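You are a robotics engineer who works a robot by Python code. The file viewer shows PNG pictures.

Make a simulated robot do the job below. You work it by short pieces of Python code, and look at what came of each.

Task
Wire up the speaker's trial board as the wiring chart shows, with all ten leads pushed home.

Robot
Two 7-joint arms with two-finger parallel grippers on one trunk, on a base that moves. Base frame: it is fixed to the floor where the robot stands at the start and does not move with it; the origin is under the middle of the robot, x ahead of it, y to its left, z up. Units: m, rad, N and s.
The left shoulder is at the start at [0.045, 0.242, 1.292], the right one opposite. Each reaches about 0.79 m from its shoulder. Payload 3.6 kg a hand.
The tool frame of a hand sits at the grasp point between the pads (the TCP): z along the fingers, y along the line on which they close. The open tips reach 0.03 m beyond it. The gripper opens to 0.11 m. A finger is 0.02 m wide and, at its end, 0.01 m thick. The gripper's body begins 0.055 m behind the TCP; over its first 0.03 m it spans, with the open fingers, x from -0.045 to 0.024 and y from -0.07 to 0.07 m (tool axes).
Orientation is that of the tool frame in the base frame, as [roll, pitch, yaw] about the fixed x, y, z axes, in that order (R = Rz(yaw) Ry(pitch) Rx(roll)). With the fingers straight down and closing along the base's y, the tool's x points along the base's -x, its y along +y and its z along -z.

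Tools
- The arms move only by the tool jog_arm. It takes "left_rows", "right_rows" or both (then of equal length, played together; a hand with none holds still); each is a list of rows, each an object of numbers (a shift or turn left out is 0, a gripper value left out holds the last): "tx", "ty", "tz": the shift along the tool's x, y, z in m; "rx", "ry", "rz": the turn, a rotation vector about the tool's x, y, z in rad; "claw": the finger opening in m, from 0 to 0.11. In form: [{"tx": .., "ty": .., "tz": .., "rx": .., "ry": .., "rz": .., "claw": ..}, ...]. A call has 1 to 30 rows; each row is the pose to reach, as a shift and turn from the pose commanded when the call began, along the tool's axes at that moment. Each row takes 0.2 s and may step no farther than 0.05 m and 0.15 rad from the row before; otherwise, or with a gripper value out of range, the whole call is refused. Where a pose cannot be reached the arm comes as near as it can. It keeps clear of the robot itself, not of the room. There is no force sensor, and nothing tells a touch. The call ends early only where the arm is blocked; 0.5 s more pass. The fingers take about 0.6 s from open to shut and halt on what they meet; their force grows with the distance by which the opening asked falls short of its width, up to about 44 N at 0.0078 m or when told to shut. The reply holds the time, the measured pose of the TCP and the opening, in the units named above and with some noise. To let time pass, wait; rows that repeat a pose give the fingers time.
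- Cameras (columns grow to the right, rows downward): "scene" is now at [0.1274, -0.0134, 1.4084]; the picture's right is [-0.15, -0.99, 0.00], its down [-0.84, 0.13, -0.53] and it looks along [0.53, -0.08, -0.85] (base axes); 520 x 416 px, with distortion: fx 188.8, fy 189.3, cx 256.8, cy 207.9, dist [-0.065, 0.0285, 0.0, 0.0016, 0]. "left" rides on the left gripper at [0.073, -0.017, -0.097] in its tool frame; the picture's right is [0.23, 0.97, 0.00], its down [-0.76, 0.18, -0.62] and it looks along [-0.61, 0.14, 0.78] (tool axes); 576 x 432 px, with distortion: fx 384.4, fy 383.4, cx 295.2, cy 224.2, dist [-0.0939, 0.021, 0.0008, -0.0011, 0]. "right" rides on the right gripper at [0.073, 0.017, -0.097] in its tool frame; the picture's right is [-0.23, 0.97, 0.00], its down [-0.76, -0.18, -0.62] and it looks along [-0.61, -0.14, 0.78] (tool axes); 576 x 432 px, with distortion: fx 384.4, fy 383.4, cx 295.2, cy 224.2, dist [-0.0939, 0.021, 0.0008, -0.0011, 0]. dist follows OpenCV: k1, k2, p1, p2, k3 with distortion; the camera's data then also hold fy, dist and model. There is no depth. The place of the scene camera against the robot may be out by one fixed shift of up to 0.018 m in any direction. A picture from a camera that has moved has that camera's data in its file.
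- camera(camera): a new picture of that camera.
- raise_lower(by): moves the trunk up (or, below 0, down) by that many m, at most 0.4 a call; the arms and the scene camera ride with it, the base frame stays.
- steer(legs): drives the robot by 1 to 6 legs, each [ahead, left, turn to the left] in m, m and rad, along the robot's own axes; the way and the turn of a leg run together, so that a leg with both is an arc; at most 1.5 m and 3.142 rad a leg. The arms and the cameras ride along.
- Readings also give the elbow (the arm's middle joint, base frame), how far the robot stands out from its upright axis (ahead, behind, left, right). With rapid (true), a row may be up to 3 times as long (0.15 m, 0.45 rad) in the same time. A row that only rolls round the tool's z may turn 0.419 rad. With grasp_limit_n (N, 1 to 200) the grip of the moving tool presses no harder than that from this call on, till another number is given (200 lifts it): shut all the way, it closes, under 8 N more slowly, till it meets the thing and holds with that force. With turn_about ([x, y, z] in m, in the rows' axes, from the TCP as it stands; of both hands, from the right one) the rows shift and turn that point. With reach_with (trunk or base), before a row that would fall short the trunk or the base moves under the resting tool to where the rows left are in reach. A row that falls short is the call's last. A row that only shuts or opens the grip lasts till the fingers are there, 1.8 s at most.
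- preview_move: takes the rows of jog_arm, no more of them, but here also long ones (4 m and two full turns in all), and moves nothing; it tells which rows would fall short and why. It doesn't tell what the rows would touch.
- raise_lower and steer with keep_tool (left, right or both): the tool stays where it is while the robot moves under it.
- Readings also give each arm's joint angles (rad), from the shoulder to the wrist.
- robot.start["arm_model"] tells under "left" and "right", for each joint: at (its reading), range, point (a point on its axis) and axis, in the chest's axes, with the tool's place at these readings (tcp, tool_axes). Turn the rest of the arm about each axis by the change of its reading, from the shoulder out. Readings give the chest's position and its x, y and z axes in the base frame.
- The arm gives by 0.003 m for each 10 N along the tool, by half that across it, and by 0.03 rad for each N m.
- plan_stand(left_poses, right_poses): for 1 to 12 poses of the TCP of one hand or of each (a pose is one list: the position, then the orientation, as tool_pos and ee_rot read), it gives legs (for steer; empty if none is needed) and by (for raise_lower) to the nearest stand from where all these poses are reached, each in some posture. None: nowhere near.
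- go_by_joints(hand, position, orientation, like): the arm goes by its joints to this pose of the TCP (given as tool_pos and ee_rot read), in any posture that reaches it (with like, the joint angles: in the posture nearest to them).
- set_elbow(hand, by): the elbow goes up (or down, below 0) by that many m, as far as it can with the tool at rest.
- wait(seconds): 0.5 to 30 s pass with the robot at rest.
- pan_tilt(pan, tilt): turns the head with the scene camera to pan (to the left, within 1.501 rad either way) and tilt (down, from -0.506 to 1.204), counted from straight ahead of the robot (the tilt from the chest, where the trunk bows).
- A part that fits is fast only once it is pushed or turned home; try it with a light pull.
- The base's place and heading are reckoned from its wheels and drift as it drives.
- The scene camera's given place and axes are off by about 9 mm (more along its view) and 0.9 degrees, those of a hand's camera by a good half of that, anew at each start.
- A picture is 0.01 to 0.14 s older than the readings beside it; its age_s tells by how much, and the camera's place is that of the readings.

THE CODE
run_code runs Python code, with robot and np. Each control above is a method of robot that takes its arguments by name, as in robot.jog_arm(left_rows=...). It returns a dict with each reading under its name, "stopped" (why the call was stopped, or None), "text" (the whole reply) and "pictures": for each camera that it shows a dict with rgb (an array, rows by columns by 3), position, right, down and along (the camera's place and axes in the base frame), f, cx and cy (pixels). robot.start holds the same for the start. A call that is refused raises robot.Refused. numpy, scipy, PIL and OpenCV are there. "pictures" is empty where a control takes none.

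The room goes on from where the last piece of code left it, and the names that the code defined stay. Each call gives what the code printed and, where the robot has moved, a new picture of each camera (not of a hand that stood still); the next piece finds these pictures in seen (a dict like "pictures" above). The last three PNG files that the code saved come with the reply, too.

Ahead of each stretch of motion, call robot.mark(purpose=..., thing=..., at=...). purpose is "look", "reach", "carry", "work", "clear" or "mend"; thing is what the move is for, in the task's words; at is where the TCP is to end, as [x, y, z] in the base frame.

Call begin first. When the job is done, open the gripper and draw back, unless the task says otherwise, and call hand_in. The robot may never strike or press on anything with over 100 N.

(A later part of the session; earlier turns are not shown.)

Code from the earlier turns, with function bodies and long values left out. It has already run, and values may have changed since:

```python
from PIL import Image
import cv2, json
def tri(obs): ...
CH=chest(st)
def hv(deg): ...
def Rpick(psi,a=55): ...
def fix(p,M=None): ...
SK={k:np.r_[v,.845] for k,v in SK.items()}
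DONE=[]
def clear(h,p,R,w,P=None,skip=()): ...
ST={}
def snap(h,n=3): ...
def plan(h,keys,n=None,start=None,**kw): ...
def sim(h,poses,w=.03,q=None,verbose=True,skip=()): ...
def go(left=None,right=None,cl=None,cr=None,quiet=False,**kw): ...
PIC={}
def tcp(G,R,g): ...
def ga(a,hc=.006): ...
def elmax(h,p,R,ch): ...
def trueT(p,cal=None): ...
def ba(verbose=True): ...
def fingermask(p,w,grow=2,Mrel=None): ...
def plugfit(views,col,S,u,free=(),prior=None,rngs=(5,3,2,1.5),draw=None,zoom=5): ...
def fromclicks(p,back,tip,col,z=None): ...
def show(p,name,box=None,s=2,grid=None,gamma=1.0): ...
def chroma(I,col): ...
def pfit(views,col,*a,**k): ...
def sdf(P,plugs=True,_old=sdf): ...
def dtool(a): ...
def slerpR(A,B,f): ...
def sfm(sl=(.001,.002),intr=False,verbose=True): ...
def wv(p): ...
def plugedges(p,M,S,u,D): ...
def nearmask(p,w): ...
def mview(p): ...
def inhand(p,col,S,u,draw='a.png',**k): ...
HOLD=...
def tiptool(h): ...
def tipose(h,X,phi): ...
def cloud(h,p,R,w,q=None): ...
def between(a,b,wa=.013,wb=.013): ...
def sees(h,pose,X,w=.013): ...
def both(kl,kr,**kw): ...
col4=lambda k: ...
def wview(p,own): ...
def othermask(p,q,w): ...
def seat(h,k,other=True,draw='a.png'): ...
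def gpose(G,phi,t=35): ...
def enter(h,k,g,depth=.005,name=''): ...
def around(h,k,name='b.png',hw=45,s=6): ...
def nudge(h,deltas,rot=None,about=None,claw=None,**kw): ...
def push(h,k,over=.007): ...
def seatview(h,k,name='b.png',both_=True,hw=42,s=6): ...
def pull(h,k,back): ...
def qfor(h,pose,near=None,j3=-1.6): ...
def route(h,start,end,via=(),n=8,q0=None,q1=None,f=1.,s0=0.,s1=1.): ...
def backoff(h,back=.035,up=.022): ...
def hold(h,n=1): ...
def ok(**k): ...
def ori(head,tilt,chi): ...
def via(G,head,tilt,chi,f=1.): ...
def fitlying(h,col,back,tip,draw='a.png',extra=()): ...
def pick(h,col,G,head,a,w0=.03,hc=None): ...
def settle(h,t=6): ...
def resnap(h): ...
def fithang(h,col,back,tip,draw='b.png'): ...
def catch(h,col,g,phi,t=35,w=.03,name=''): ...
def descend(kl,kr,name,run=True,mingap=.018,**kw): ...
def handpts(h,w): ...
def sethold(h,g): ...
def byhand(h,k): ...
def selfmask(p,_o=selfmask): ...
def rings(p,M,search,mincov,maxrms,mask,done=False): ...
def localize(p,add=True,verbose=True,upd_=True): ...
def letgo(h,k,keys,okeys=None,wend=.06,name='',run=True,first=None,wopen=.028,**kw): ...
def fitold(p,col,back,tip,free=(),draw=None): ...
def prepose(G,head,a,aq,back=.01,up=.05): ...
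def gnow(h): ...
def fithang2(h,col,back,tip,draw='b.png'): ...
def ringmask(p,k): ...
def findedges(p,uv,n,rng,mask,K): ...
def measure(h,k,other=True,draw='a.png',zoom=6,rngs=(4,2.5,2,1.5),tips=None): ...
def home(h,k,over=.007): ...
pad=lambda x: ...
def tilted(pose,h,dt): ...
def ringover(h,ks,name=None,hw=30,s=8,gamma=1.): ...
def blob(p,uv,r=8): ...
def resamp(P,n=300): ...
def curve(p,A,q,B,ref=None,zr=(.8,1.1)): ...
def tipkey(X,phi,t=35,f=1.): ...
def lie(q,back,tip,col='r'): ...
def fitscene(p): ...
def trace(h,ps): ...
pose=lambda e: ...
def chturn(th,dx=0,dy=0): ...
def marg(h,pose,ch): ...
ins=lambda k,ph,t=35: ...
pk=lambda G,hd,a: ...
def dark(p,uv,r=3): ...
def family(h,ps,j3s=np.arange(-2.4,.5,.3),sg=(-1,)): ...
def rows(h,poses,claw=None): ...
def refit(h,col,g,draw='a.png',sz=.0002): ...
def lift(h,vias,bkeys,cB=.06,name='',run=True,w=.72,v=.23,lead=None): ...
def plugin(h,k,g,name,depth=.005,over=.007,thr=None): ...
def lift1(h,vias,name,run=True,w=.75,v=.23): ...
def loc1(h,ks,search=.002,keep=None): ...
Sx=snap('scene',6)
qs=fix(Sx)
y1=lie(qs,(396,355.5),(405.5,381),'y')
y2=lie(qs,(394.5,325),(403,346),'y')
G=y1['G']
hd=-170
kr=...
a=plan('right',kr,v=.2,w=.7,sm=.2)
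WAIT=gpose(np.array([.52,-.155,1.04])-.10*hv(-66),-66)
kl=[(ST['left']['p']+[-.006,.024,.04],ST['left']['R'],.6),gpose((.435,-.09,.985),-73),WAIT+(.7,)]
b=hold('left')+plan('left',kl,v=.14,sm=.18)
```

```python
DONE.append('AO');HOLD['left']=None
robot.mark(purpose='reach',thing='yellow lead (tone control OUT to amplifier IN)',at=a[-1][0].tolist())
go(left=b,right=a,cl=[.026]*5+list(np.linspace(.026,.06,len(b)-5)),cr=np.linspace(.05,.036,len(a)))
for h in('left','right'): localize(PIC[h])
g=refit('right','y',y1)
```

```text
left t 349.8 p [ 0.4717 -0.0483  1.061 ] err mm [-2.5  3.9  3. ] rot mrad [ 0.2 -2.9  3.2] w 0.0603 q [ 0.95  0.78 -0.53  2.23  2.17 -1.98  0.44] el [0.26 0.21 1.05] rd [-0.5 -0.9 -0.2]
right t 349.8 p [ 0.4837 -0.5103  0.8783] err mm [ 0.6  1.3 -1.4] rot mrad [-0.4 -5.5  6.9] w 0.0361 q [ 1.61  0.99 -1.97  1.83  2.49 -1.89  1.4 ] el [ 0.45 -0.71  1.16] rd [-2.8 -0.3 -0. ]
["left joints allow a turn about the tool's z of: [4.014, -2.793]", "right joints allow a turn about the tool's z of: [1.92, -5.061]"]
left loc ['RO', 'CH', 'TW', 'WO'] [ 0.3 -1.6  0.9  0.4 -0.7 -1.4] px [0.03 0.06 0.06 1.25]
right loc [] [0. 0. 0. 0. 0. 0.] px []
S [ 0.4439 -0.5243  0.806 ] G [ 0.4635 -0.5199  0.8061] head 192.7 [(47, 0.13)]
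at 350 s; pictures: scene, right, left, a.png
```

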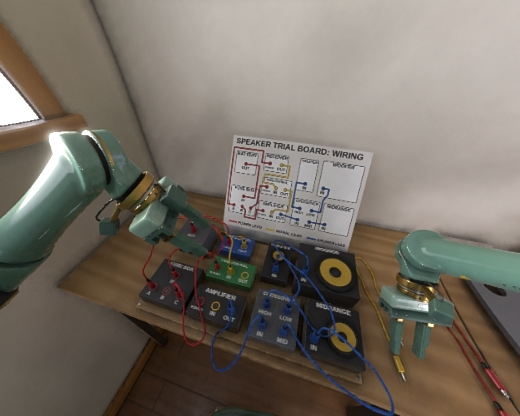

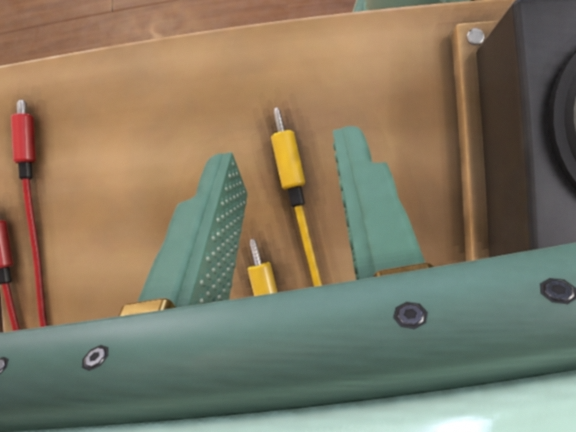

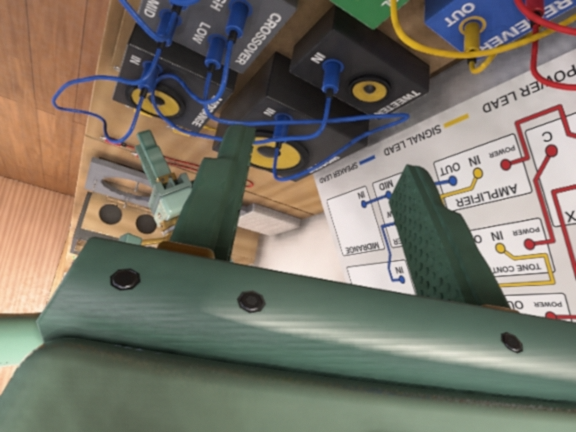

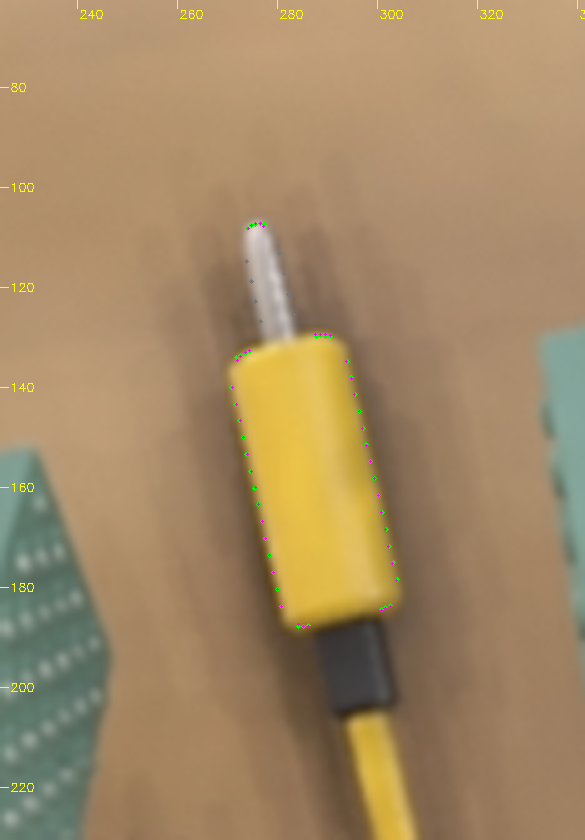

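```python
R3=fitlying('right','r',(24,161),(20.5,100),draw=None);gy=g
for a_ in (50,55,58):
    ps=pk(g['G'],-169,a_);print('pick',a_,clear('right',*ps,.03,skip=('table',)),marg('right',ps,CH))
for h,k,phs in (('right','TO',(30,45,60,80,95,110)),('right','AI',(50,65,80,95)),('left','AI',(-55,-65,-80,-95)),('left','TO',(-30,-45,-60))):
    for t in (30,35,40):
        for ph in phs:
            ps=gpose(SK[k]+[0,0,.019],ph,t);c=clear(h,*ps,.024);print(h,k,t,ph,{a:(round(b[0]*1e3),b[1]) for a,b in c.items()},marg(h,ps,CH))
```

```text
S [ 0.4251 -0.6823  0.8047] head -174.6 uz 0.006 [(51, 0.23)] [0.23 0.75 0.75]
pick 50 {'finger': (0.0525, 'M'), 'body': (0.0204, 'M'), 'cam': (0.0859, 'O'), 'wrist': (0.035, 'O')} (0.25, 5)
pick 55 {'finger': (0.052, 'M'), 'body': (0.0203, 'M'), 'cam': (0.0786, 'O'), 'wrist': (0.028, 'O')} (0.14, 5)
pick 58 {'finger': (0.0518, 'M'), 'body': (0.0199, 'O'), 'cam': (0.0746, 'O'), 'wrist': (0.0243, 'O')} (0.07, 5)
right TO 30 30 {'finger': (10, 'plugTI'), 'body': (35, 'plugAO'), 'cam': (30, 'plugAO'), 'wrist': (63, 'plugAO')} (0.54, 2)
right TO 30 45 {'finger': (10, 'T'), 'body': (26, 'plugAO'), 'cam': (29, 'plugCI'), 'wrist': (67, 'plugCH')} (0.62, 2)
right TO 30 60 {'finger': (10, 'T'), 'body': (28, 'plugAO'), 'cam': (32, 'plugCI'), 'wrist': (66, 'plugCH')} (0.68, 2)
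right TO 30 80 {'finger': (10, 'T'), 'body': (29, 'plugTW'), 'cam': (32, 'plugCL'), 'wrist': (67, 'plugWO')} (0.73, 2)
right TO 30 95 {'finger': (10, 'T'), 'body': (32, 'plugTW'), 'cam': (28, 'plugWO'), 'wrist': (59, 'plugWO')} (0.73, 2)
right TO 30 110 {'finger': (10, 'T'), 'body': (36, 'plugTW'), 'cam': (9, 'plugWO'), 'wrist': (58, 'plugWO')} (0.7, 2)
right TO 35 30 {'finger': (10, 'plugTI'), 'body': (28, 'plugAO'), 'cam': (22, 'plugCI'), 'wrist': (55, 'plugAO')} (0.56, 2)
right TO 35 45 {'finger': (10, 'T'), 'body': (19, 'plugAO'), 'cam': (18, 'plugCI'), 'wrist': (58, 'plugCH')} (0.63, 4)
right TO 35 60 {'finger': (10, 'T'), 'body': (25, 'plugAO'), 'cam': (21, 'plugCI'), 'wrist': (58, 'plugCH')} (0.64, 4)
right TO 35 80 {'finger': (10, 'T'), 'body': (24, 'plugTW'), 'cam': (21, 'plugCL'), 'wrist': (55, 'plugWO')} (0.72, 4)
right TO 35 95 {'finger': (10, 'T'), 'body': (26, 'plugTW'), 'cam': (26, 'plugWO'), 'wrist': (46, 'plugWO')} (0.77, 2)
right TO 35 110 {'finger': (10, 'T'), 'body': (29, 'plugTW'), 'cam': (2, 'plugWO'), 'wrist': (44, 'plugWO')} (0.73, 2)
right TO 40 30 {'finger': (10, 'plugTI'), 'body': (21, 'plugAO'), 'cam': (15, 'plugCI'), 'wrist': (48, 'plugAO')} (0.57, 2)
right TO 40 45 {'finger': (10, 'T'), 'body': (12, 'plugAO'), 'cam': (7, 'plugCI'), 'wrist': (49, 'plugCH')} (0.59, 2)
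right TO 40 60 {'finger': (10, 'T'), 'body': (22, 'plugAO'), 'cam': (10, 'plugCI'), 'wrist': (49, 'plugCH')} (0.6, 4)
right TO 40 80 {'finger': (10, 'T'), 'body': (18, 'plugTW'), 'cam': (10, 'plugCL'), 'wrist': (44, 'plugWO')} (0.69, 4)
right TO 40 95 {'finger': (10, 'T'), 'body': (19, 'plugTW'), 'cam': (17, 'O'), 'wrist': (32, 'plugWO')} (0.8, 4)
right TO 40 110 {'finger': (10, 'T'), 'body': (22, 'plugTW'), 'cam': (2, 'plugWO'), 'wrist': (31, 'plugWO')} (0.77, 2)
right AI 30 50 {'finger': (0, 'plugAO'), 'body': (40, 'plugAO'), 'cam': (88, 'plugCI'), 'wrist': (77, 'plugAO')} (0.44, 2)
right AI 30 65 {'finger': (8, 'plugAO'), 'body': (37, 'plugAO'), 'cam': (61, 'plugCI'), 'wrist': (74, 'plugAO')} (0.51, 2)
right AI 30 80 {'finger': (10, 'plugAO'), 'body': (36, 'plugAO'), 'cam': (41, 'plugCI'), 'wrist': (72, 'plugAO')} (0.57, 2)
right AI 30 95 {'finger': (10, 'A'), 'body': (35, 'plugAO'), 'cam': (38, 'plugCI'), 'wrist': (71, 'plugAO')} (0.59, 2)
right AI 35 50 {'finger': (-2, 'plugAO'), 'body': (39, 'plugAO'), 'cam': (85, 'plugCI'), 'wrist': (75, 'plugAO')} (0.47, 2)
right AI 35 65 {'finger': (6, 'plugAO'), 'body': (35, 'plugAO'), 'cam': (56, 'plugCI'), 'wrist': (71, 'plugAO')} (0.5, 4)
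right AI 35 80 {'finger': (6, 'plugAO'), 'body': (32, 'plugAO'), 'cam': (32, 'plugCI'), 'wrist': (68, 'plugAO')} (0.53, 4)
right AI 35 95 {'finger': (9, 'A'), 'body': (32, 'plugAO'), 'cam': (27, 'plugCI'), 'wrist': (68, 'plugAO')} (0.6, 4)
right AI 40 50 {'finger': (-3, 'plugAO'), 'body': (37, 'plugAO'), 'cam': (78, 'C'), 'wrist': (73, 'plugAO')} (0.49, 4)
right AI 40 65 {'finger': (3, 'plugAO'), 'body': (33, 'plugAO'), 'cam': (53, 'plugCI'), 'wrist': (66, 'plugCI')} (0.47, 4)
right AI 40 80 {'finger': (3, 'plugAO'), 'body': (30, 'plugAO'), 'cam': (25, 'plugCI'), 'wrist': (60, 'plugCI')} (0.5, 4)
right AI 40 95 {'finger': (8, 'plugAO'), 'body': (30, 'plugAO'), 'cam': (18, 'plugCI'), 'wrist': (59, 'plugCI')} (0.57, 4)
left AI 30 -55 {'finger': (10, 'A'), 'body': (46, 'plugFC'), 'cam': (87, 'plugFC'), 'wrist': (82, 'plugFC')} (0.14, 4)
left AI 30 -65 {'finger': (10, 'A'), 'body': (50, 'plugFC'), 'cam': (72, 'plugFC'), 'wrist': (78, 'plugFC')} (0.2, 4)
left AI 30 -80 {'finger': (10, 'A'), 'body': (54, 'plugFC'), 'cam': (54, 'plugFC'), 'wrist': (75, 'plugFC')} (0.29, 4)
left AI 30 -95 {'finger': (10, 'A'), 'body': (51, 'plugTP'), 'cam': (48, 'plugFC'), 'wrist': (75, 'plugFC')} (0.39, 4)
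left AI 35 -55 {'finger': (9, 'A'), 'body': (39, 'plugFC'), 'cam': (84, 'plugFC'), 'wrist': (75, 'plugFC')} (0.14, 4)
left AI 35 -65 {'finger': (9, 'A'), 'body': (43, 'plugFC'), 'cam': (68, 'plugFC'), 'wrist': (70, 'plugFC')} (0.2, 4)
left AI 35 -80 {'finger': (9, 'A'), 'body': (47, 'plugFC'), 'cam': (48, 'plugFC'), 'wrist': (66, 'plugFC')} (0.31, 4)
left AI 35 -95 {'finger': (9, 'A'), 'body': (46, 'plugFC'), 'cam': (38, 'plugFA'), 'wrist': (66, 'plugFC')} (0.43, 4)
left AI 40 -55 {'finger': (9, 'A'), 'body': (32, 'plugFC'), 'cam': (82, 'F'), 'wrist': (68, 'plugFC')} (0.14, 4)
left AI 40 -65 {'finger': (9, 'A'), 'body': (36, 'plugFC'), 'cam': (66, 'plugFC'), 'wrist': (62, 'plugFC')} (0.21, 4)
left AI 40 -80 {'finger': (9, 'A'), 'body': (40, 'plugFC'), 'cam': (42, 'plugFA'), 'wrist': (57, 'plugFC')} (0.34, 4)
left AI 40 -95 {'finger': (9, 'A'), 'body': (39, 'plugFC'), 'cam': (23, 'plugFA'), 'wrist': (57, 'plugFC')} (0.46, 4)
left TO 30 -30 {'finger': (-1, 'plugTI'), 'body': (31, 'plugAO'), 'cam': (43, 'plugAO'), 'wrist': (66, 'plugAO')} (0.43, 4)
left TO 30 -45 {'finger': (1, 'plugTI'), 'body': (25, 'plugAO'), 'cam': (52, 'plugFC'), 'wrist': (76, 'plugAO')} (0.48, 4)
left TO 30 -60 {'finger': (8, 'plugTI'), 'body': (34, 'plugAO'), 'cam': (41, 'plugFC'), 'wrist': (70, 'plugTP')} (0.57, 4)
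left TO 35 -30 {'finger': (-2, 'plugTI'), 'body': (24, 'plugAO'), 'cam': (41, 'plugAO'), 'wrist': (59, 'plugAO')} (0.39, 4)
left TO 35 -45 {'finger': (-1, 'plugTI'), 'body': (19, 'plugAO'), 'cam': (40, 'plugFC'), 'wrist': (71, 'plugAO')} (0.46, 4)
left TO 35 -60 {'finger': (6, 'plugTI'), 'body': (28, 'plugTP'), 'cam': (26, 'plugFC'), 'wrist': (64, 'plugTP')} (0.55, 4)
left TO 40 -30 {'finger': (-2, 'plugTI'), 'body': (17, 'plugAO'), 'cam': (40, 'A'), 'wrist': (52, 'plugAO')} (0.37, 3)
left TO 40 -45 {'finger': (-3, 'plugTI'), 'body': (14, 'plugAO'), 'cam': (32, 'plugFC'), 'wrist': (63, 'plugFC')} (0.44, 4)
left TO 40 -60 {'finger': (3, 'plugTI'), 'body': (22, 'plugTP'), 'cam': (12, 'plugFC'), 'wrist': (58, 'plugTP')} (0.55, 4)
at 350 s; pictures: none, as the robot has not moved
```

```python
G=gy['G'].copy();G[2]=.806
robot.mark(purpose='reach',thing='yellow lead (tone control OUT to amplifier IN)',at=tcp(G,Rpick(-168.5,54),ga(54,.0052)).tolist())
gi=pick('right','y',G,-168.5,54,.028)
```

```text
right n 7 err 0.0001 dq 0.12 margin 0.14 q [ 1.46  0.79 -2.05  1.47  2.72 -2.04  1.27] el [ 0.48 -0.65  1.12] {'finger': (0.0525, 'M', 4), 'body': (0.0193, 'M', 3), 'cam': (0.08, 'O', 6), 'wrist': (0.0286, 'O', 6), 'arm': (0.0318, 'O', 6)}
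right t 352.0 p [ 0.4807 -0.5169  0.8273] err mm [ 0.9 -0.3  0.8] rot mrad [-2.3  3.3 -5.3] w 0.0103 q [ 1.46  0.79 -2.05  1.48  2.72 -2.04  1.28] el [ 0.48 -0.66  1.12] rd [-3.4  0.4  0.3]
["right joints allow a turn about the tool's z of: [1.92, -4.887]"]
{'S': array([ 0.004 , -0.0003,  0.0415]), 'u': array([ 0.6072, -0.002 ,  0.7945]), 'D': {}, 'sd': array([0.27, 0.13, 0.61]), 'res': [(29, 0.16)], 'tip': array([ 0.0125, -0.0003,  0.0526]), 'ang': 37.4}
planned [0.0047 0.     0.0413]
at 352 s; pictures: scene, right, a.png
```

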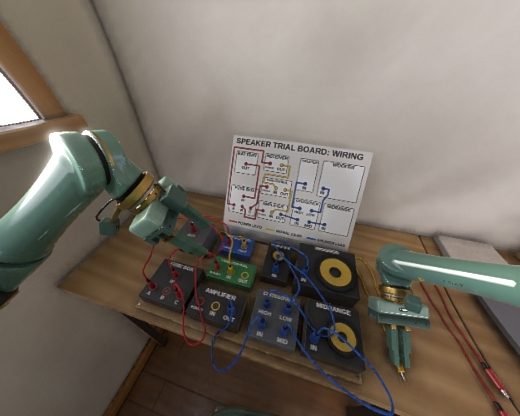

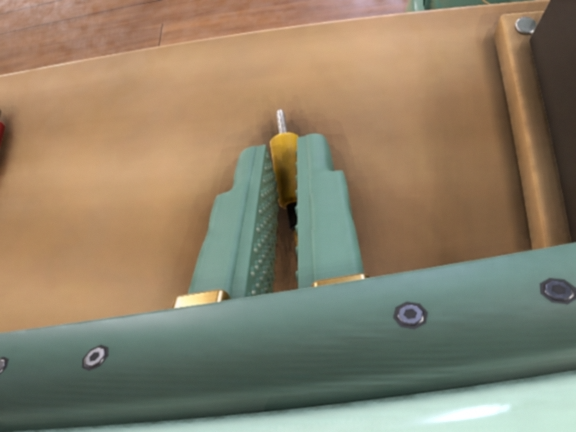

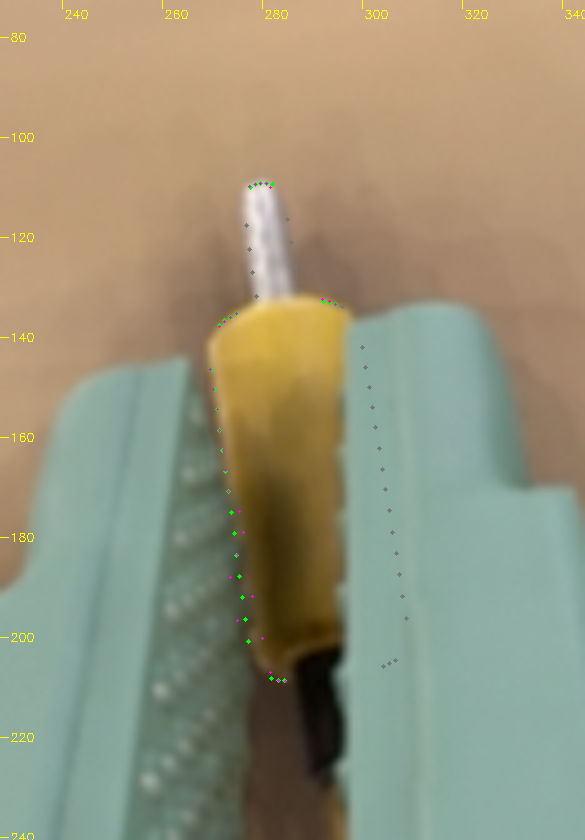

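```python
vias=[via((.49,-.52,.91),-175,32,-165,1),via((.54,-.52,1.02),50,8,-155),via((.585,-.52,1.19),32,33,-148),via((.585,-.47,1.42),30,46,-147),gpose((.505,-.195,1.44),40,42)+(.85,)]
p0,R0=ST['right']['p'],ST['right']['R'];trace('right',plan('right',[(p0+[0,0,.025],R0,.6)]+vias,w=.75,v=.23))
lift1('right',vias,'yellow lead (tone control OUT to amplifier IN)',run=False)
```

```text
0 [ 0.463 -0.52   0.816] tilt 54 e 0.000 [ 1.47  0.79 -2.05  1.46  2.73 -2.05  1.27] [ 0.48 -0.66  1.12]
1 [ 0.464 -0.52   0.821] tilt 54 e 0.000 [ 1.48  0.8  -2.05  1.48  2.73 -2.05  1.28] [ 0.48 -0.66  1.12]
2 [ 0.466 -0.52   0.835] tilt 52 e 0.000 [ 1.52  0.84 -2.05  1.55  2.72 -2.04  1.3 ] [ 0.48 -0.67  1.14]
3 [ 0.471 -0.52   0.857] tilt 47 e 0.000 [ 1.58  0.91 -2.02  1.65  2.68 -2.02  1.32] [ 0.47 -0.68  1.15]
4 [ 0.48  -0.52   0.882] tilt 40 e 0.000 [ 1.66  0.99 -1.98  1.77  2.61 -1.99  1.33] [ 0.46 -0.7   1.17]
5 [ 0.49  -0.52   0.907] tilt 32 e 0.000 [ 1.72  1.08 -1.93  1.89  2.54 -1.96  1.34] [ 0.44 -0.72  1.18]
6 [ 0.5   -0.52   0.931] tilt 24 e 0.000 [ 1.78  1.16 -1.88  1.99  2.47 -1.93  1.33] [ 0.42 -0.74  1.19]
7 [ 0.511 -0.52   0.955] tilt 16 e 0.000 [ 1.83  1.23 -1.82  2.08  2.4  -1.91  1.31] [ 0.4  -0.75  1.2 ]
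8 [ 0.522 -0.52   0.981] tilt 8 e 0.000 [ 1.88  1.29 -1.76  2.16  2.33 -1.88  1.29] [ 0.39 -0.77  1.2 ]
9 [ 0.533 -0.52   1.009] tilt 5 e 0.000 [ 1.93  1.35 -1.7   2.22  2.28 -1.86  1.25] [ 0.37 -0.78  1.21]
10 [ 0.545 -0.52   1.043] tilt 10 e 0.000 [ 1.98  1.4  -1.64  2.25  2.27 -1.85  1.2 ] [ 0.36 -0.78  1.21]
11 [ 0.557 -0.52   1.083] tilt 17 e 0.000 [ 2.05  1.43 -1.58  2.26  2.28 -1.84  1.16] [ 0.35 -0.79  1.22]
12 [ 0.568 -0.519  1.128] tilt 24 e 0.000 [ 2.12  1.44 -1.51  2.23  2.31 -1.85  1.11] [ 0.34 -0.79  1.22]
13 [ 0.577 -0.517  1.174] tilt 29 e 0.000 [ 2.18  1.42 -1.45  2.19  2.35 -1.87  1.08] [ 0.34 -0.79  1.23]
14 [ 0.583 -0.511  1.222] tilt 34 e 0.000 [ 2.25  1.37 -1.4   2.13  2.4  -1.91  1.09] [ 0.35 -0.78  1.24]
15 [ 0.585 -0.503  1.268] tilt 37 e 0.000 [ 2.33  1.29 -1.36  2.05  2.45 -1.97  1.13] [ 0.36 -0.77  1.26]
16 [ 0.585 -0.493  1.313] tilt 40 e 0.000 [ 2.4   1.21 -1.34  1.96  2.5  -2.03  1.17] [ 0.37 -0.76  1.28]
17 [ 0.584 -0.482  1.357] tilt 42 e 0.000 [ 2.47  1.12 -1.32  1.85  2.54 -2.08  1.21] [ 0.38 -0.74  1.31]
18 [ 0.582 -0.465  1.392] tilt 44 e 0.000 [ 2.52  1.03 -1.32  1.77  2.56 -2.11  1.23] [ 0.39 -0.72  1.33]
19 [ 0.576 -0.44   1.414] tilt 45 e 0.000 [ 2.56  0.94 -1.32  1.71  2.57 -2.12  1.27] [ 0.39 -0.71  1.35]
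20 [ 0.566 -0.405  1.424] tilt 45 e 0.000 [ 2.58  0.85 -1.32  1.69  2.57 -2.1   1.32] [ 0.4  -0.69  1.37]
21 [ 0.555 -0.368  1.427] tilt 44 e 0.000 [ 2.59  0.76 -1.33  1.67  2.57 -2.07  1.36] [ 0.4  -0.66  1.39]
22 [ 0.544 -0.33   1.43 ] tilt 44 e 0.000 [ 2.6   0.67 -1.33  1.64  2.56 -2.04  1.4 ] [ 0.41 -0.64  1.4 ]
23 [ 0.533 -0.292  1.433] tilt 43 e 0.000 [ 2.61  0.57 -1.34  1.6   2.55 -2.01  1.43] [ 0.41 -0.61  1.41]
24 [ 0.523 -0.256  1.436] tilt 43 e 0.000 [ 2.62  0.47 -1.34  1.55  2.54 -1.99  1.45] [ 0.41 -0.58  1.43]
25 [ 0.514 -0.225  1.438] tilt 42 e 0.000 [ 2.63  0.38 -1.34  1.49  2.54 -1.97  1.46] [ 0.41 -0.55  1.43]
26 [ 0.508 -0.205  1.439] tilt 42 e 0.000 [ 2.63  0.32 -1.34  1.44  2.53 -1.96  1.46] [ 0.41 -0.54  1.44]
27 [ 0.505 -0.197  1.44 ] tilt 42 e 0.000 [ 2.63  0.3  -1.34  1.42  2.53 -1.96  1.46] [ 0.41 -0.53  1.44]
28 [ 0.505 -0.195  1.44 ] tilt 42 e 0.000 [ 2.63  0.3  -1.34  1.42  2.53 -1.96  1.46] [ 0.41 -0.53  1.44]
right n 29 err 0.0001 dq 0.12 margin 0.13 q [ 2.63  0.3  -1.34  1.42  2.53 -1.96  1.46] el [ 0.41 -0.53  1.44] {'finger': (0.0605, 'M', 0), 'body': (0.0202, 'O', 0), 'cam': (0.0813, 'O', 0), 'wrist': (0.03, 'O', 0), 'arm': (0.0334, 'O', 0)}
hands min gap (0.262, 28) max grip distance 0.544
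at 352 s; pictures: scene
```

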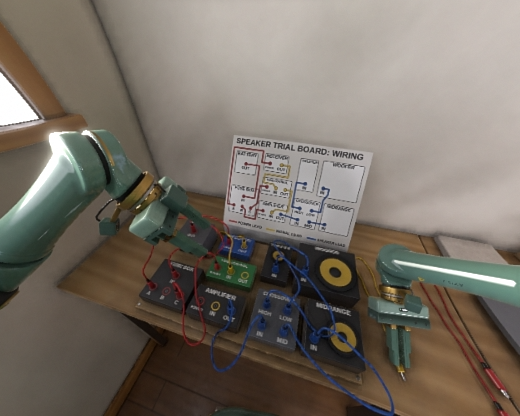

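```python
if lift1('right',vias,'yellow lead (tone control OUT to amplifier IN)'): settle('left',5)
```

```text
right n 29 err 0.0001 dq 0.12 margin 0.13 q [ 2.63  0.3  -1.34  1.42  2.53 -1.96  1.46] el [ 0.41 -0.53  1.44] {'finger': (0.0605, 'M', 0), 'body': (0.0202, 'O', 0), 'cam': (0.0813, 'O', 0), 'wrist': (0.03, 'O', 0), 'arm': (0.0334, 'O', 0)}
hands min gap (0.262, 28) max grip distance 0.544
right t 358.2 p [ 0.4915 -0.2048  1.4566] err mm [-2.2 -0.4  0.3] rot mrad [-0.7  3.4  1.7] w 0.0103 q [ 2.64  0.3  -1.34  1.42  2.54 -1.96  1.47] el [ 0.4  -0.53  1.44] rd [-1.2  0.4 -0.7]
["right joints allow a turn about the tool's z of: [1.745, -5.061]"]
left loc ['RO', 'CH', 'TW', 'WO'] [ 0.3 -1.6  0.8  0.4 -0.7 -1.4] px [0.03 0.02 0.06 1.52]
at 365 s; pictures: scene, right, b.png
```

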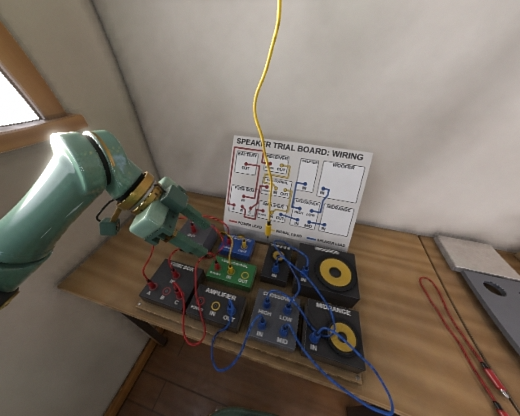

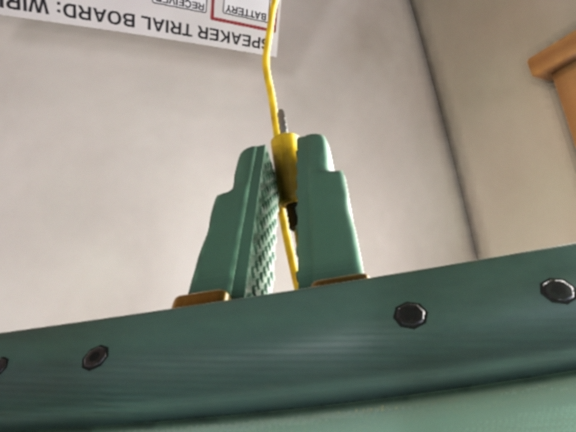

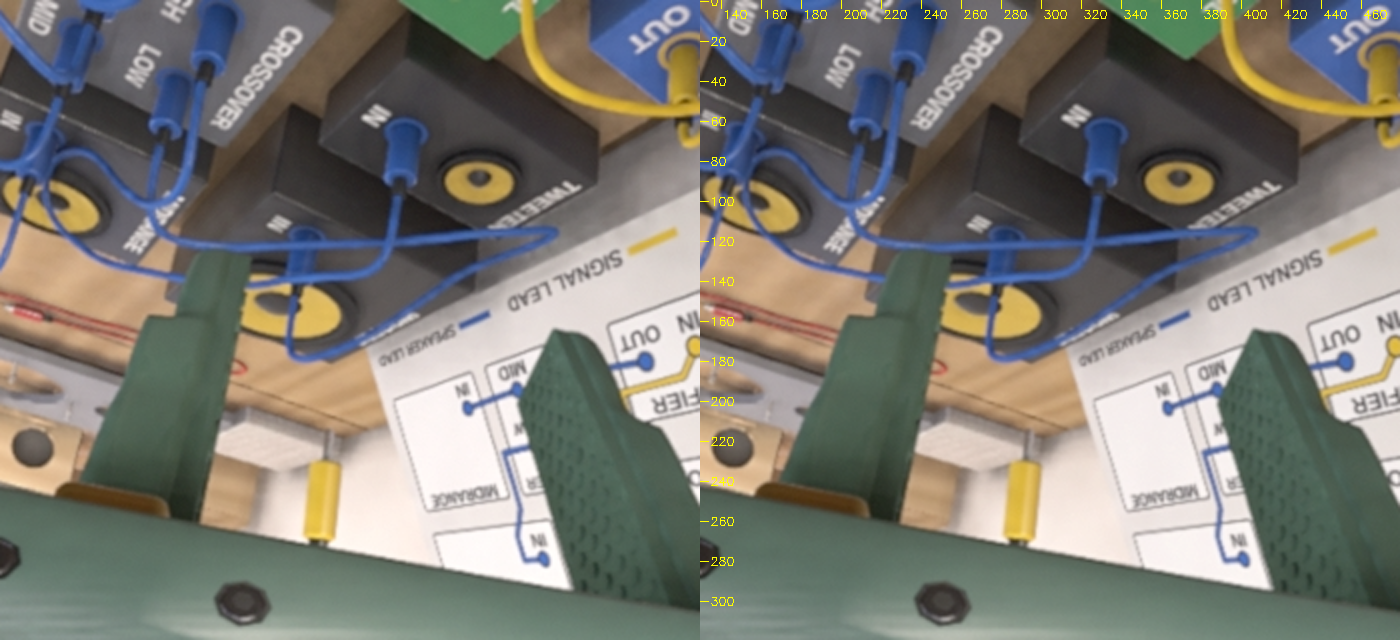

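```python
g=fithang2('left','y',(289,269.5),(295,212))
gr=inhand(PIC['right'],'y',HOLD['right']['S'],HOLD['right']['u'],draw='a.png')
```

```text
hang S [ 0.5448 -0.1856  1.0288] u [-0.0792  0.0186 -0.9967] [(41, 0.08)] [1.27 1.99 0.73]
scene 4 [ 1.   1.1 -1.2 -0.6  0.3 -0.6]
slide -0.00799999999999999 0.96
hang S [ 0.541  -0.1794  1.0311] u [-0.0479 -0.0188 -0.9987] [(41, 0.29), (47, 0.44)] [0.2  0.27 0.13]
{'S': array([ 0.0031, -0.0002,  0.0435]), 'u': array([ 0.6353, -0.0012,  0.7723]), 'D': {}, 'sd': array([0.26, 0.12, 0.54]), 'res': [(28, 0.23)], 'tip': array([ 0.012 , -0.0002,  0.0543]), 'ang': 39.4}
at 365 s; pictures: b.png, a.png
```

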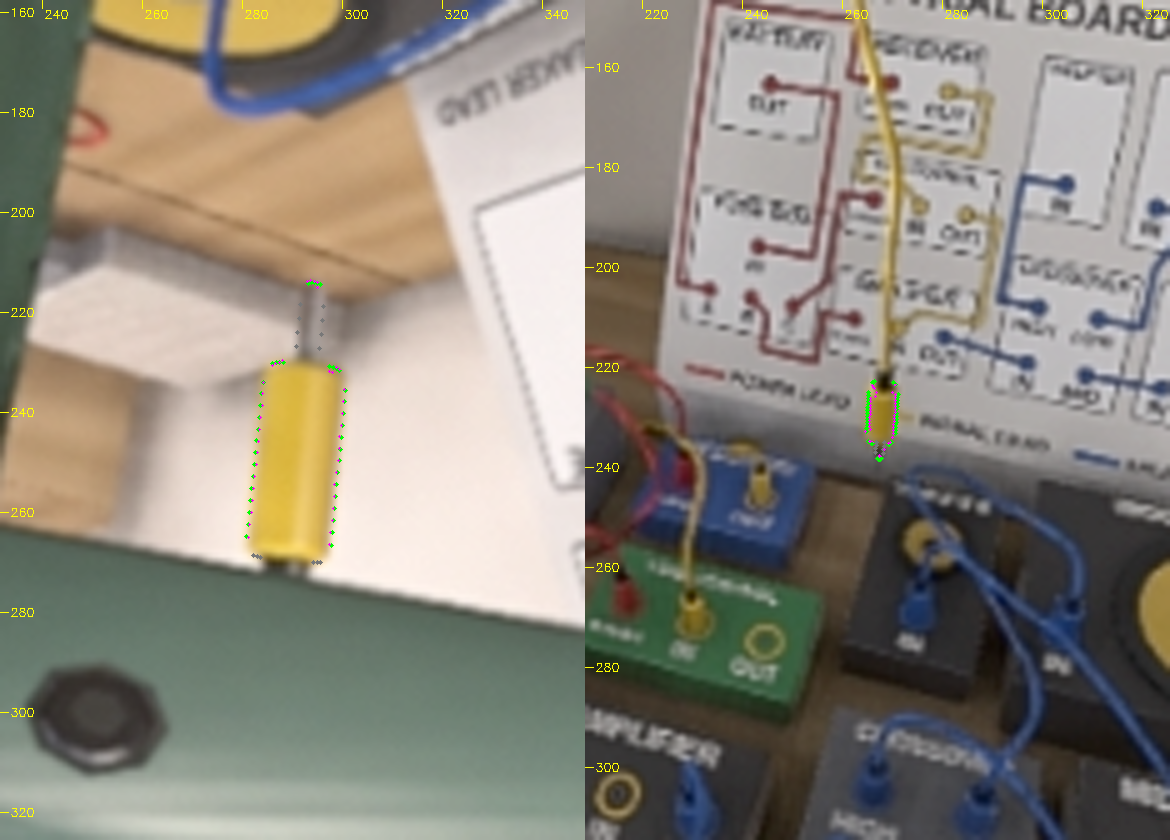

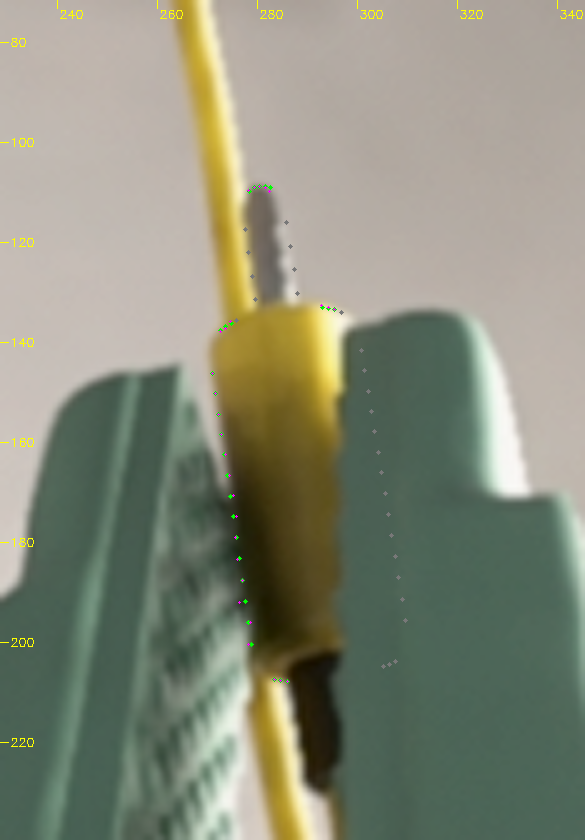

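```python
HOLD['right'].update(S=np.array([.0036,0,.0425]),u=dtool(51.5))
gi=catch('left','y',g,-68,name='free plug of the yellow lead')
Sx=snap('scene',6);fitscene(Sx);show(Sx,'b.png',(130,235,290,385),6,10,.75)
```

```text
left n 10 err 0.0002 dq 0.06 margin 0.29 q [ 1.15  0.38 -0.77  1.95  1.99 -2.01  0.56] el [0.36 0.12 1.05] {'finger': (0.1452, 'plugAO', 2), 'body': (0.1961, 'plugBO', 0), 'cam': (0.1999, 'plugFC', 2), 'wrist': (0.2366, 'plugFC', 0), 'arm': (0.1061, 'plugFA', 9)}
left t 367.3 p [ 0.5371 -0.1669  1.0673] err mm [-0.5  0.3 -0.3] rot mrad [0.5 1.4 0.5] w 0.0103 q [ 1.16  0.38 -0.77  1.96  2.   -2.01  0.57] el [0.35 0.12 1.06] rd [ 0.1 -0.4  1.2]
["left joints allow a turn about the tool's z of: [4.014, -2.618]"]
left loc [] [0. 0. 0. 0. 0. 0.] px []
expected [0.01   0.     0.0371] [ 0.5729 -0.0195  0.8194]
{'S': array([0.0111, 0.0002, 0.0381]), 'u': array([0.6346, 0.0015, 0.7728]), 'D': {}, 'sd': array([0.25, 0.16, 0.6 ]), 'res': [(31, 0.29)], 'tip': array([0.02  , 0.0003, 0.049 ]), 'ang': 39.4}
scene 4 [ 0.9  1.2 -0.9 -0.6  0.4 -0.4]
at 367 s; pictures: scene, left, a.png, b.png
```

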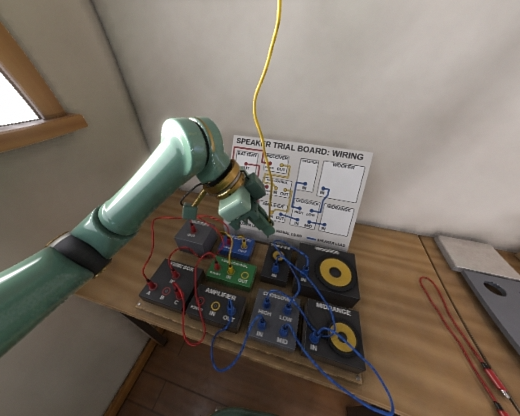

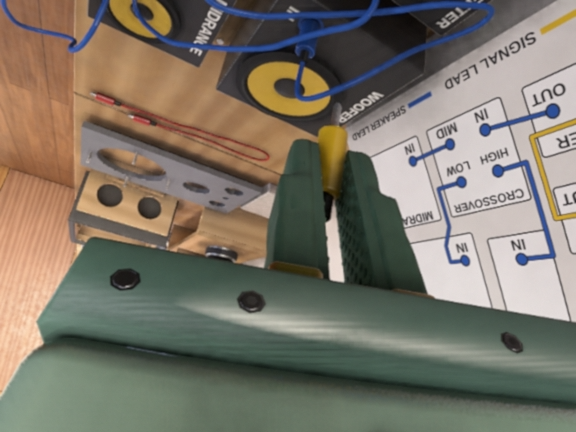

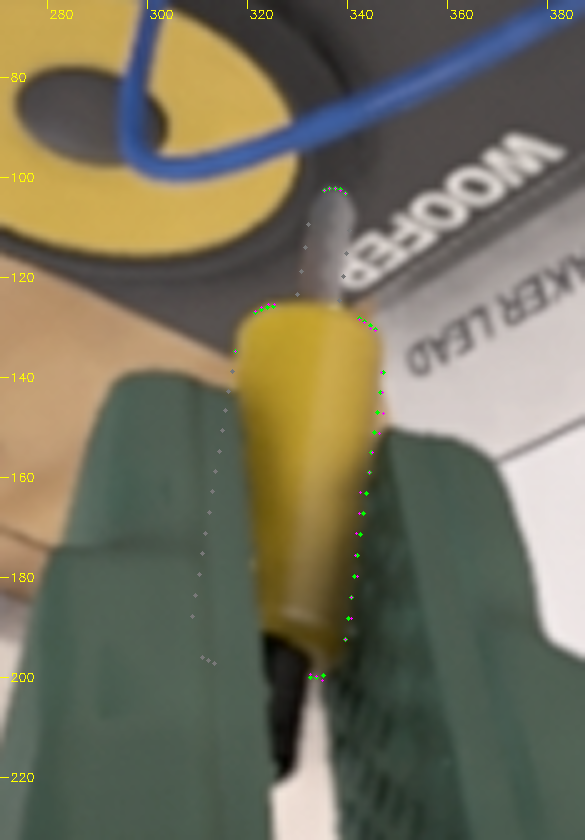

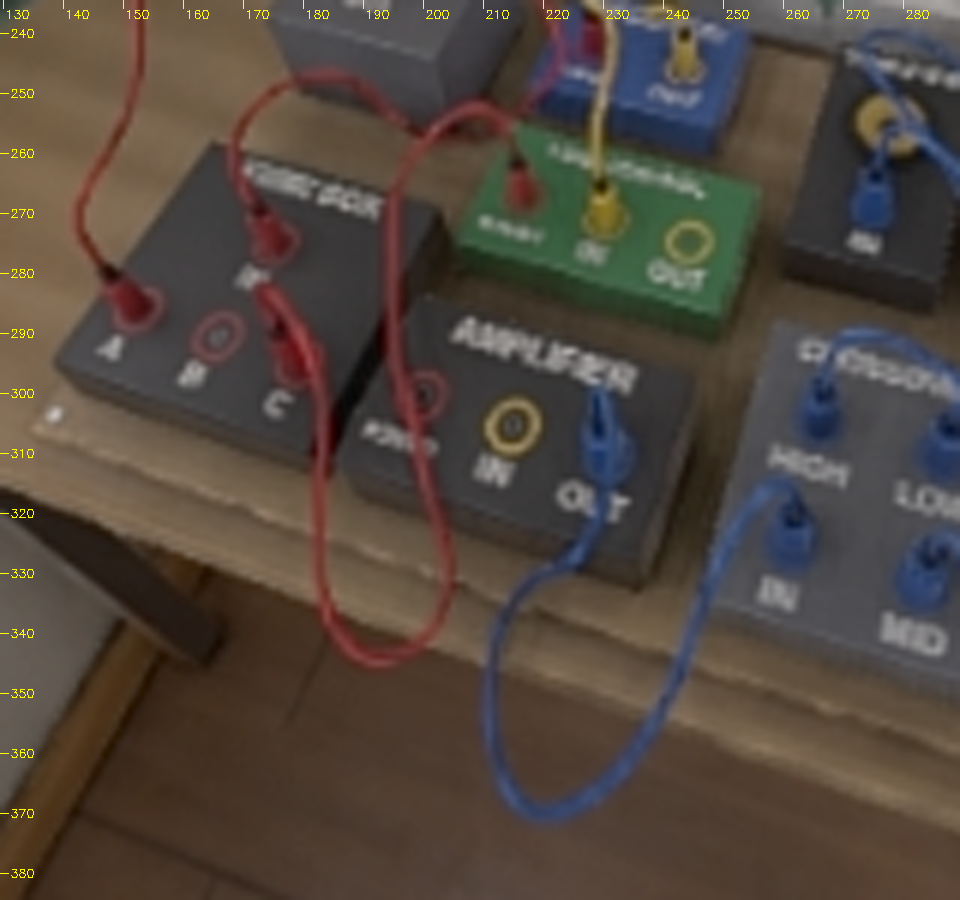

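```python
HOLD['left'].update(S=np.array([.0105,0,.0383]),u=dtool(53))
eA=tipose('left',SK['AI']+[0,0,.007],-74)
for d,ph in [((0,-.005,.05),95),((-.01,-.005,.05),100),((-.015,-.01,.06),100)]:
    eB=tipose('right',SK['TO']+d,ph);print(d,ph,sees('right',eB,col4('AI')));between([eA],[eB])
eB=tipose('right',SK['TO']+[-.008,-.006,.05],98)
kl=[gpose((.47,-.115,1.015),-71,34)+(.5,),gpose((.432,-.09,.96),-73,35)+(.3,),eA+(.2,)]
kr=[gpose((.53,-.19,1.26),62,40),gpose((.53,-.145,1.06),90,38),eB+(.6,)]
print(sees('left',eA,col4('AI')))
descend(kl,kr,'yellow lead (tone control OUT to amplifier IN)',run=False)
```

```text
(0, -0.005, 0.05) 95 [([474, 53], 'ok'), ([480, 72], 'ok'), ([500, 135], 'ok'), ([517, 191], 'ok')]
hands min gap (0.084, 0) max grip distance 0.124
(-0.01, -0.005, 0.05) 100 [([445, 66], 'ok'), ([450, 84], 'ok'), ([468, 146], 'ok'), ([483, 200], 'ok')]
hands min gap (0.077, 0) max grip distance 0.116
(-0.015, -0.01, 0.06) 100 [([429, 58], 'ok'), ([434, 75], 'ok'), ([451, 135], 'ok'), ([465, 186], 'ok')]
hands min gap (0.08, 0) max grip distance 0.117
[([338, 90], 'ok'), ([335, 115], 'hid'), ([323, 200], 'hid'), ([312, 277], 'hid')]
left n 23 err 0.0002 dq 0.06 margin 0.18 q [ 0.36  0.7  -0.43  2.28  1.77 -1.8  -0.03] el [0.16 0.18 0.96] {'finger': (0.0227, 'plugAO', 20), 'body': (0.0603, 'plugFC', 22), 'cam': (0.0665, 'plugFC', 22), 'wrist': (0.0847, 'plugFC', 22), 'arm': (0.104, 'plugFA', 22)}
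right n 23 err 0.0001 dq 0.13 margin 0.32 q [ 1.23  0.45 -1.3   1.84  1.65 -1.25  0.12] el [ 0.5  -0.55  1.06] {'finger': (0.0562, 'plugTI', 22), 'body': (0.083, 'plugTW', 22), 'cam': (0.0481, 'plugWO', 22), 'wrist': (0.0902, 'plugWO', 22), 'arm': (0.1117, 'plugWO', 22)}
hands min gap (0.079, 20) max grip distance 0.392
at 367 s; pictures: scene
```

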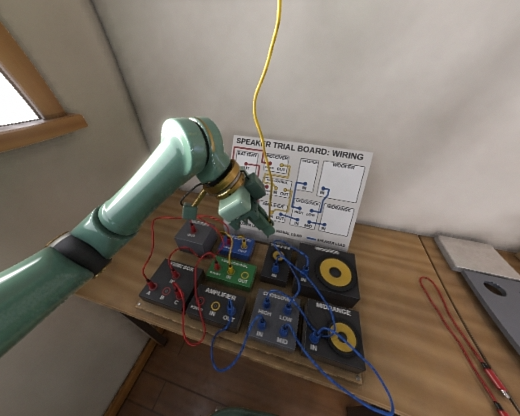

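```python
descend(kl,kr,'yellow lead (tone control OUT to amplifier IN)',run=True)
g=measure('left','AI',zoom=8)
Image.fromarray(np.hstack([ringover('right',['AI']),ringover('left',['AI'])])).save('b.png')
```

```text
left n 23 err 0.0002 dq 0.06 margin 0.18 q [ 0.36  0.7  -0.43  2.28  1.77 -1.8  -0.03] el [0.16 0.18 0.96] {'finger': (0.0227, 'plugAO', 20), 'body': (0.0603, 'plugFC', 22), 'cam': (0.0665, 'plugFC', 22), 'wrist': (0.0847, 'plugFC', 22), 'arm': (0.104, 'plugFA', 22)}
right n 23 err 0.0001 dq 0.13 margin 0.32 q [ 1.23  0.45 -1.3   1.84  1.65 -1.25  0.12] el [ 0.5  -0.55  1.06] {'finger': (0.0562, 'plugTI', 22), 'body': (0.083, 'plugTW', 22), 'cam': (0.0481, 'plugWO', 22), 'wrist': (0.0902, 'plugWO', 22), 'arm': (0.1117, 'plugWO', 22)}
hands min gap (0.079, 20) max grip distance 0.392
left t 372.2 p [ 0.4195 -0.0734  0.9111] err mm [-0.2  0.2 -1.5] rot mrad [ 1.6  4.  -2.1] w 0.0103 q [ 0.36  0.69 -0.42  2.28  1.78 -1.82 -0.02] el [0.16 0.17 0.95] rd [-0.1 -0.7  1.2]
right t 372.2 p [ 0.5285 -0.1532  0.9446] err mm [3.1 0.3 0.6] rot mrad [-0.4 -3.5 -5.1] w 0.0103 q [ 1.25  0.44 -1.32  1.84  1.65 -1.24  0.13] el [ 0.5  -0.55  1.07] rd [-1.7  0.9  0.2]
["left joints allow a turn about the tool's z of: [3.316, -2.967]", "right joints allow a turn about the tool's z of: [2.793, -3.142]"]
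left loc ['AP', 'AI', 'TI', 'TO'] [ 1.3 -0.9  1.4  0.2  0.   1.2] px [0.06 0.01 0.02 0.05]
right loc ['AP', 'AI', 'TI', 'TO', 'RP', 'RO'] [-0.1 -0.   0.2 -1.8  0.  -1.1] px [0.14 0.1  0.32 0.05 0.06 0.09]
left AI tip off mm [ 0.88 -0.43  7.5 ] tilt deg [-0.3  0.2] in hand [10.2  0.  37.8] 37.1 -0.0 res [(16, 0.73), (27, 0.58)] sd [0.14 0.22 0.1 ]
at 372 s; pictures: scene, right, left, a.png, b.png
```

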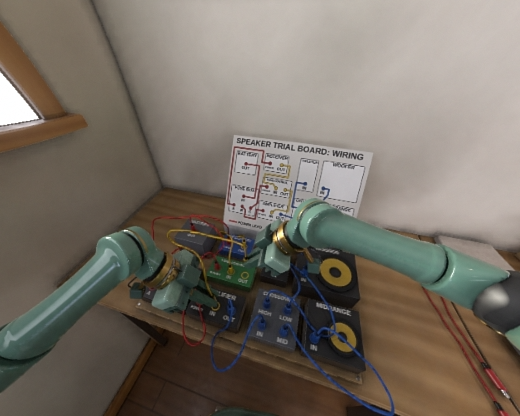

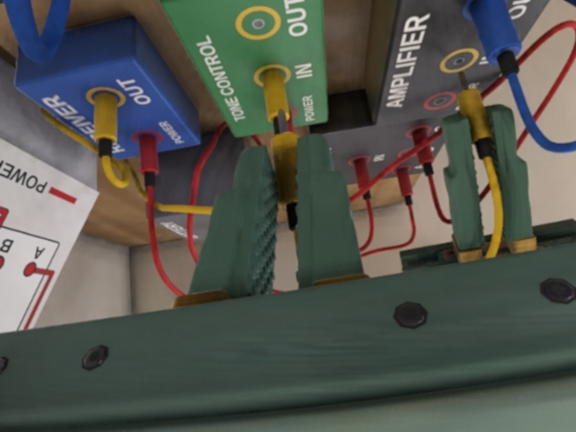

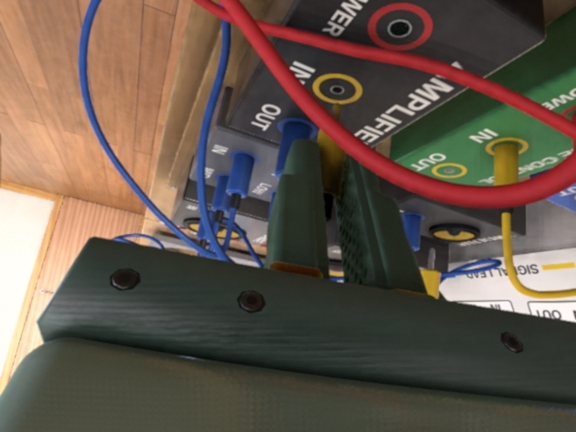

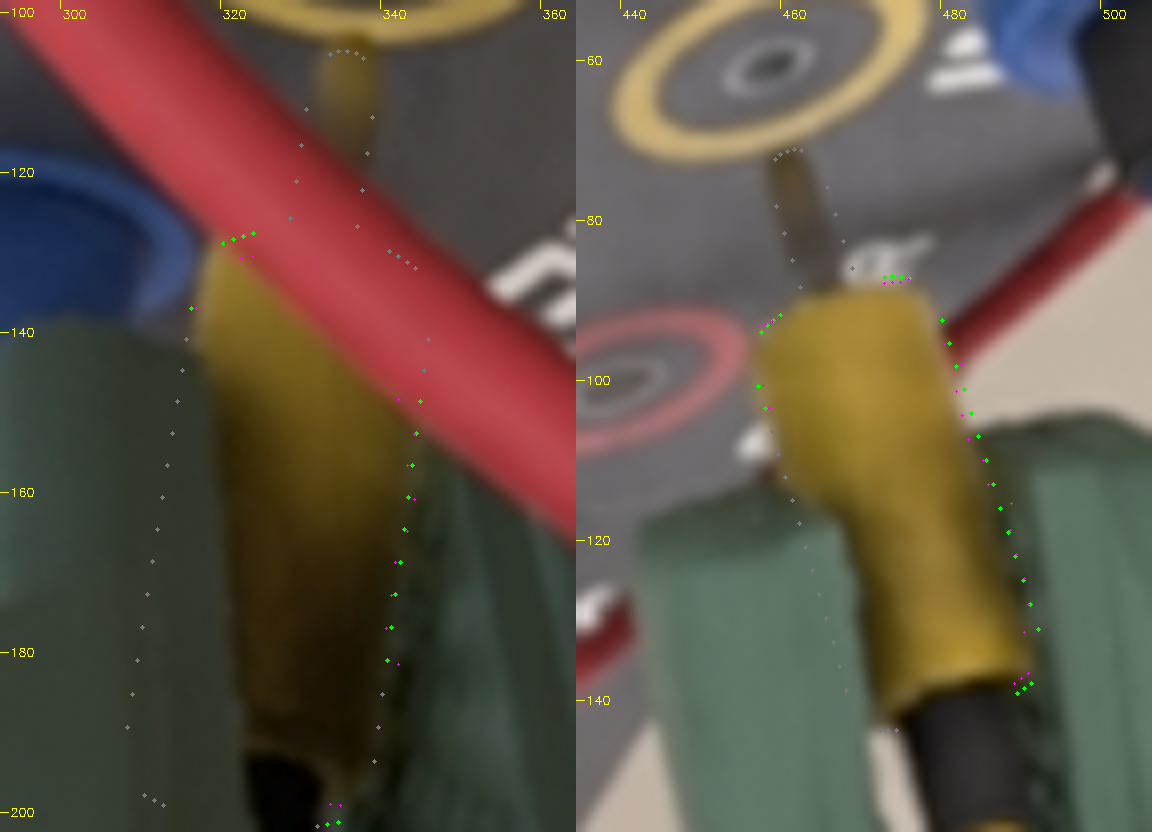

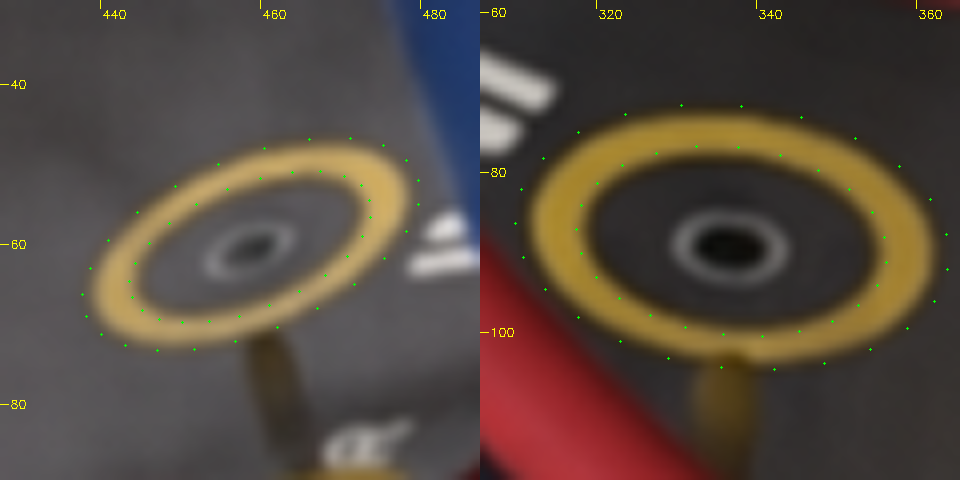

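```python
pl_=fix(PIC['left'],PIC['left']['M']);pr_=fix(PIC['right'],PIC['right']['M'])
Image.fromarray(np.hstack([show(PIC['left'],None,(322,82,352,122),20,5,.6),show(PIC['right'],None,(447,55,477,95),20,5,.7)])).save('b.png')
X,e=tri([(pl_,(336.3,106.6)),(pr_,(461.2,74.0))]);print((X-SK['AI'])*1e3,e)
_wv=wview
def wview(p,own,_o=_wv):
    v=_o(p,own)
    if HIDE: 
        I=p['rgb'].astype(float);red=(I[...,0]>1.7*I[...,1])&(I[...,0]>40);v=(v[0],v[1],v[2]|(cv2.dilate(red.astype(np.uint8),np.ones((7,7),np.uint8))>0))
    return v
HIDE=True
g=measure('left','AI',zoom=8,tips=[(336.3,106.6),(461.2,74.0)])
```

```text
[0.762  0.2937 8.4588] [np.float64(9.92378459704119e-06), np.float64(9.92378459705704e-06)]
left AI tip off mm [0.69 0.41 6.8 ] tilt deg [ 0.3 -0.5] in hand [11.5 -0.  37.7] 36.3 0.4 res [(10, 0.68), (28, 0.63)] sd [0.09 0.13 0.08]
at 372 s; pictures: b.png, a.png
```

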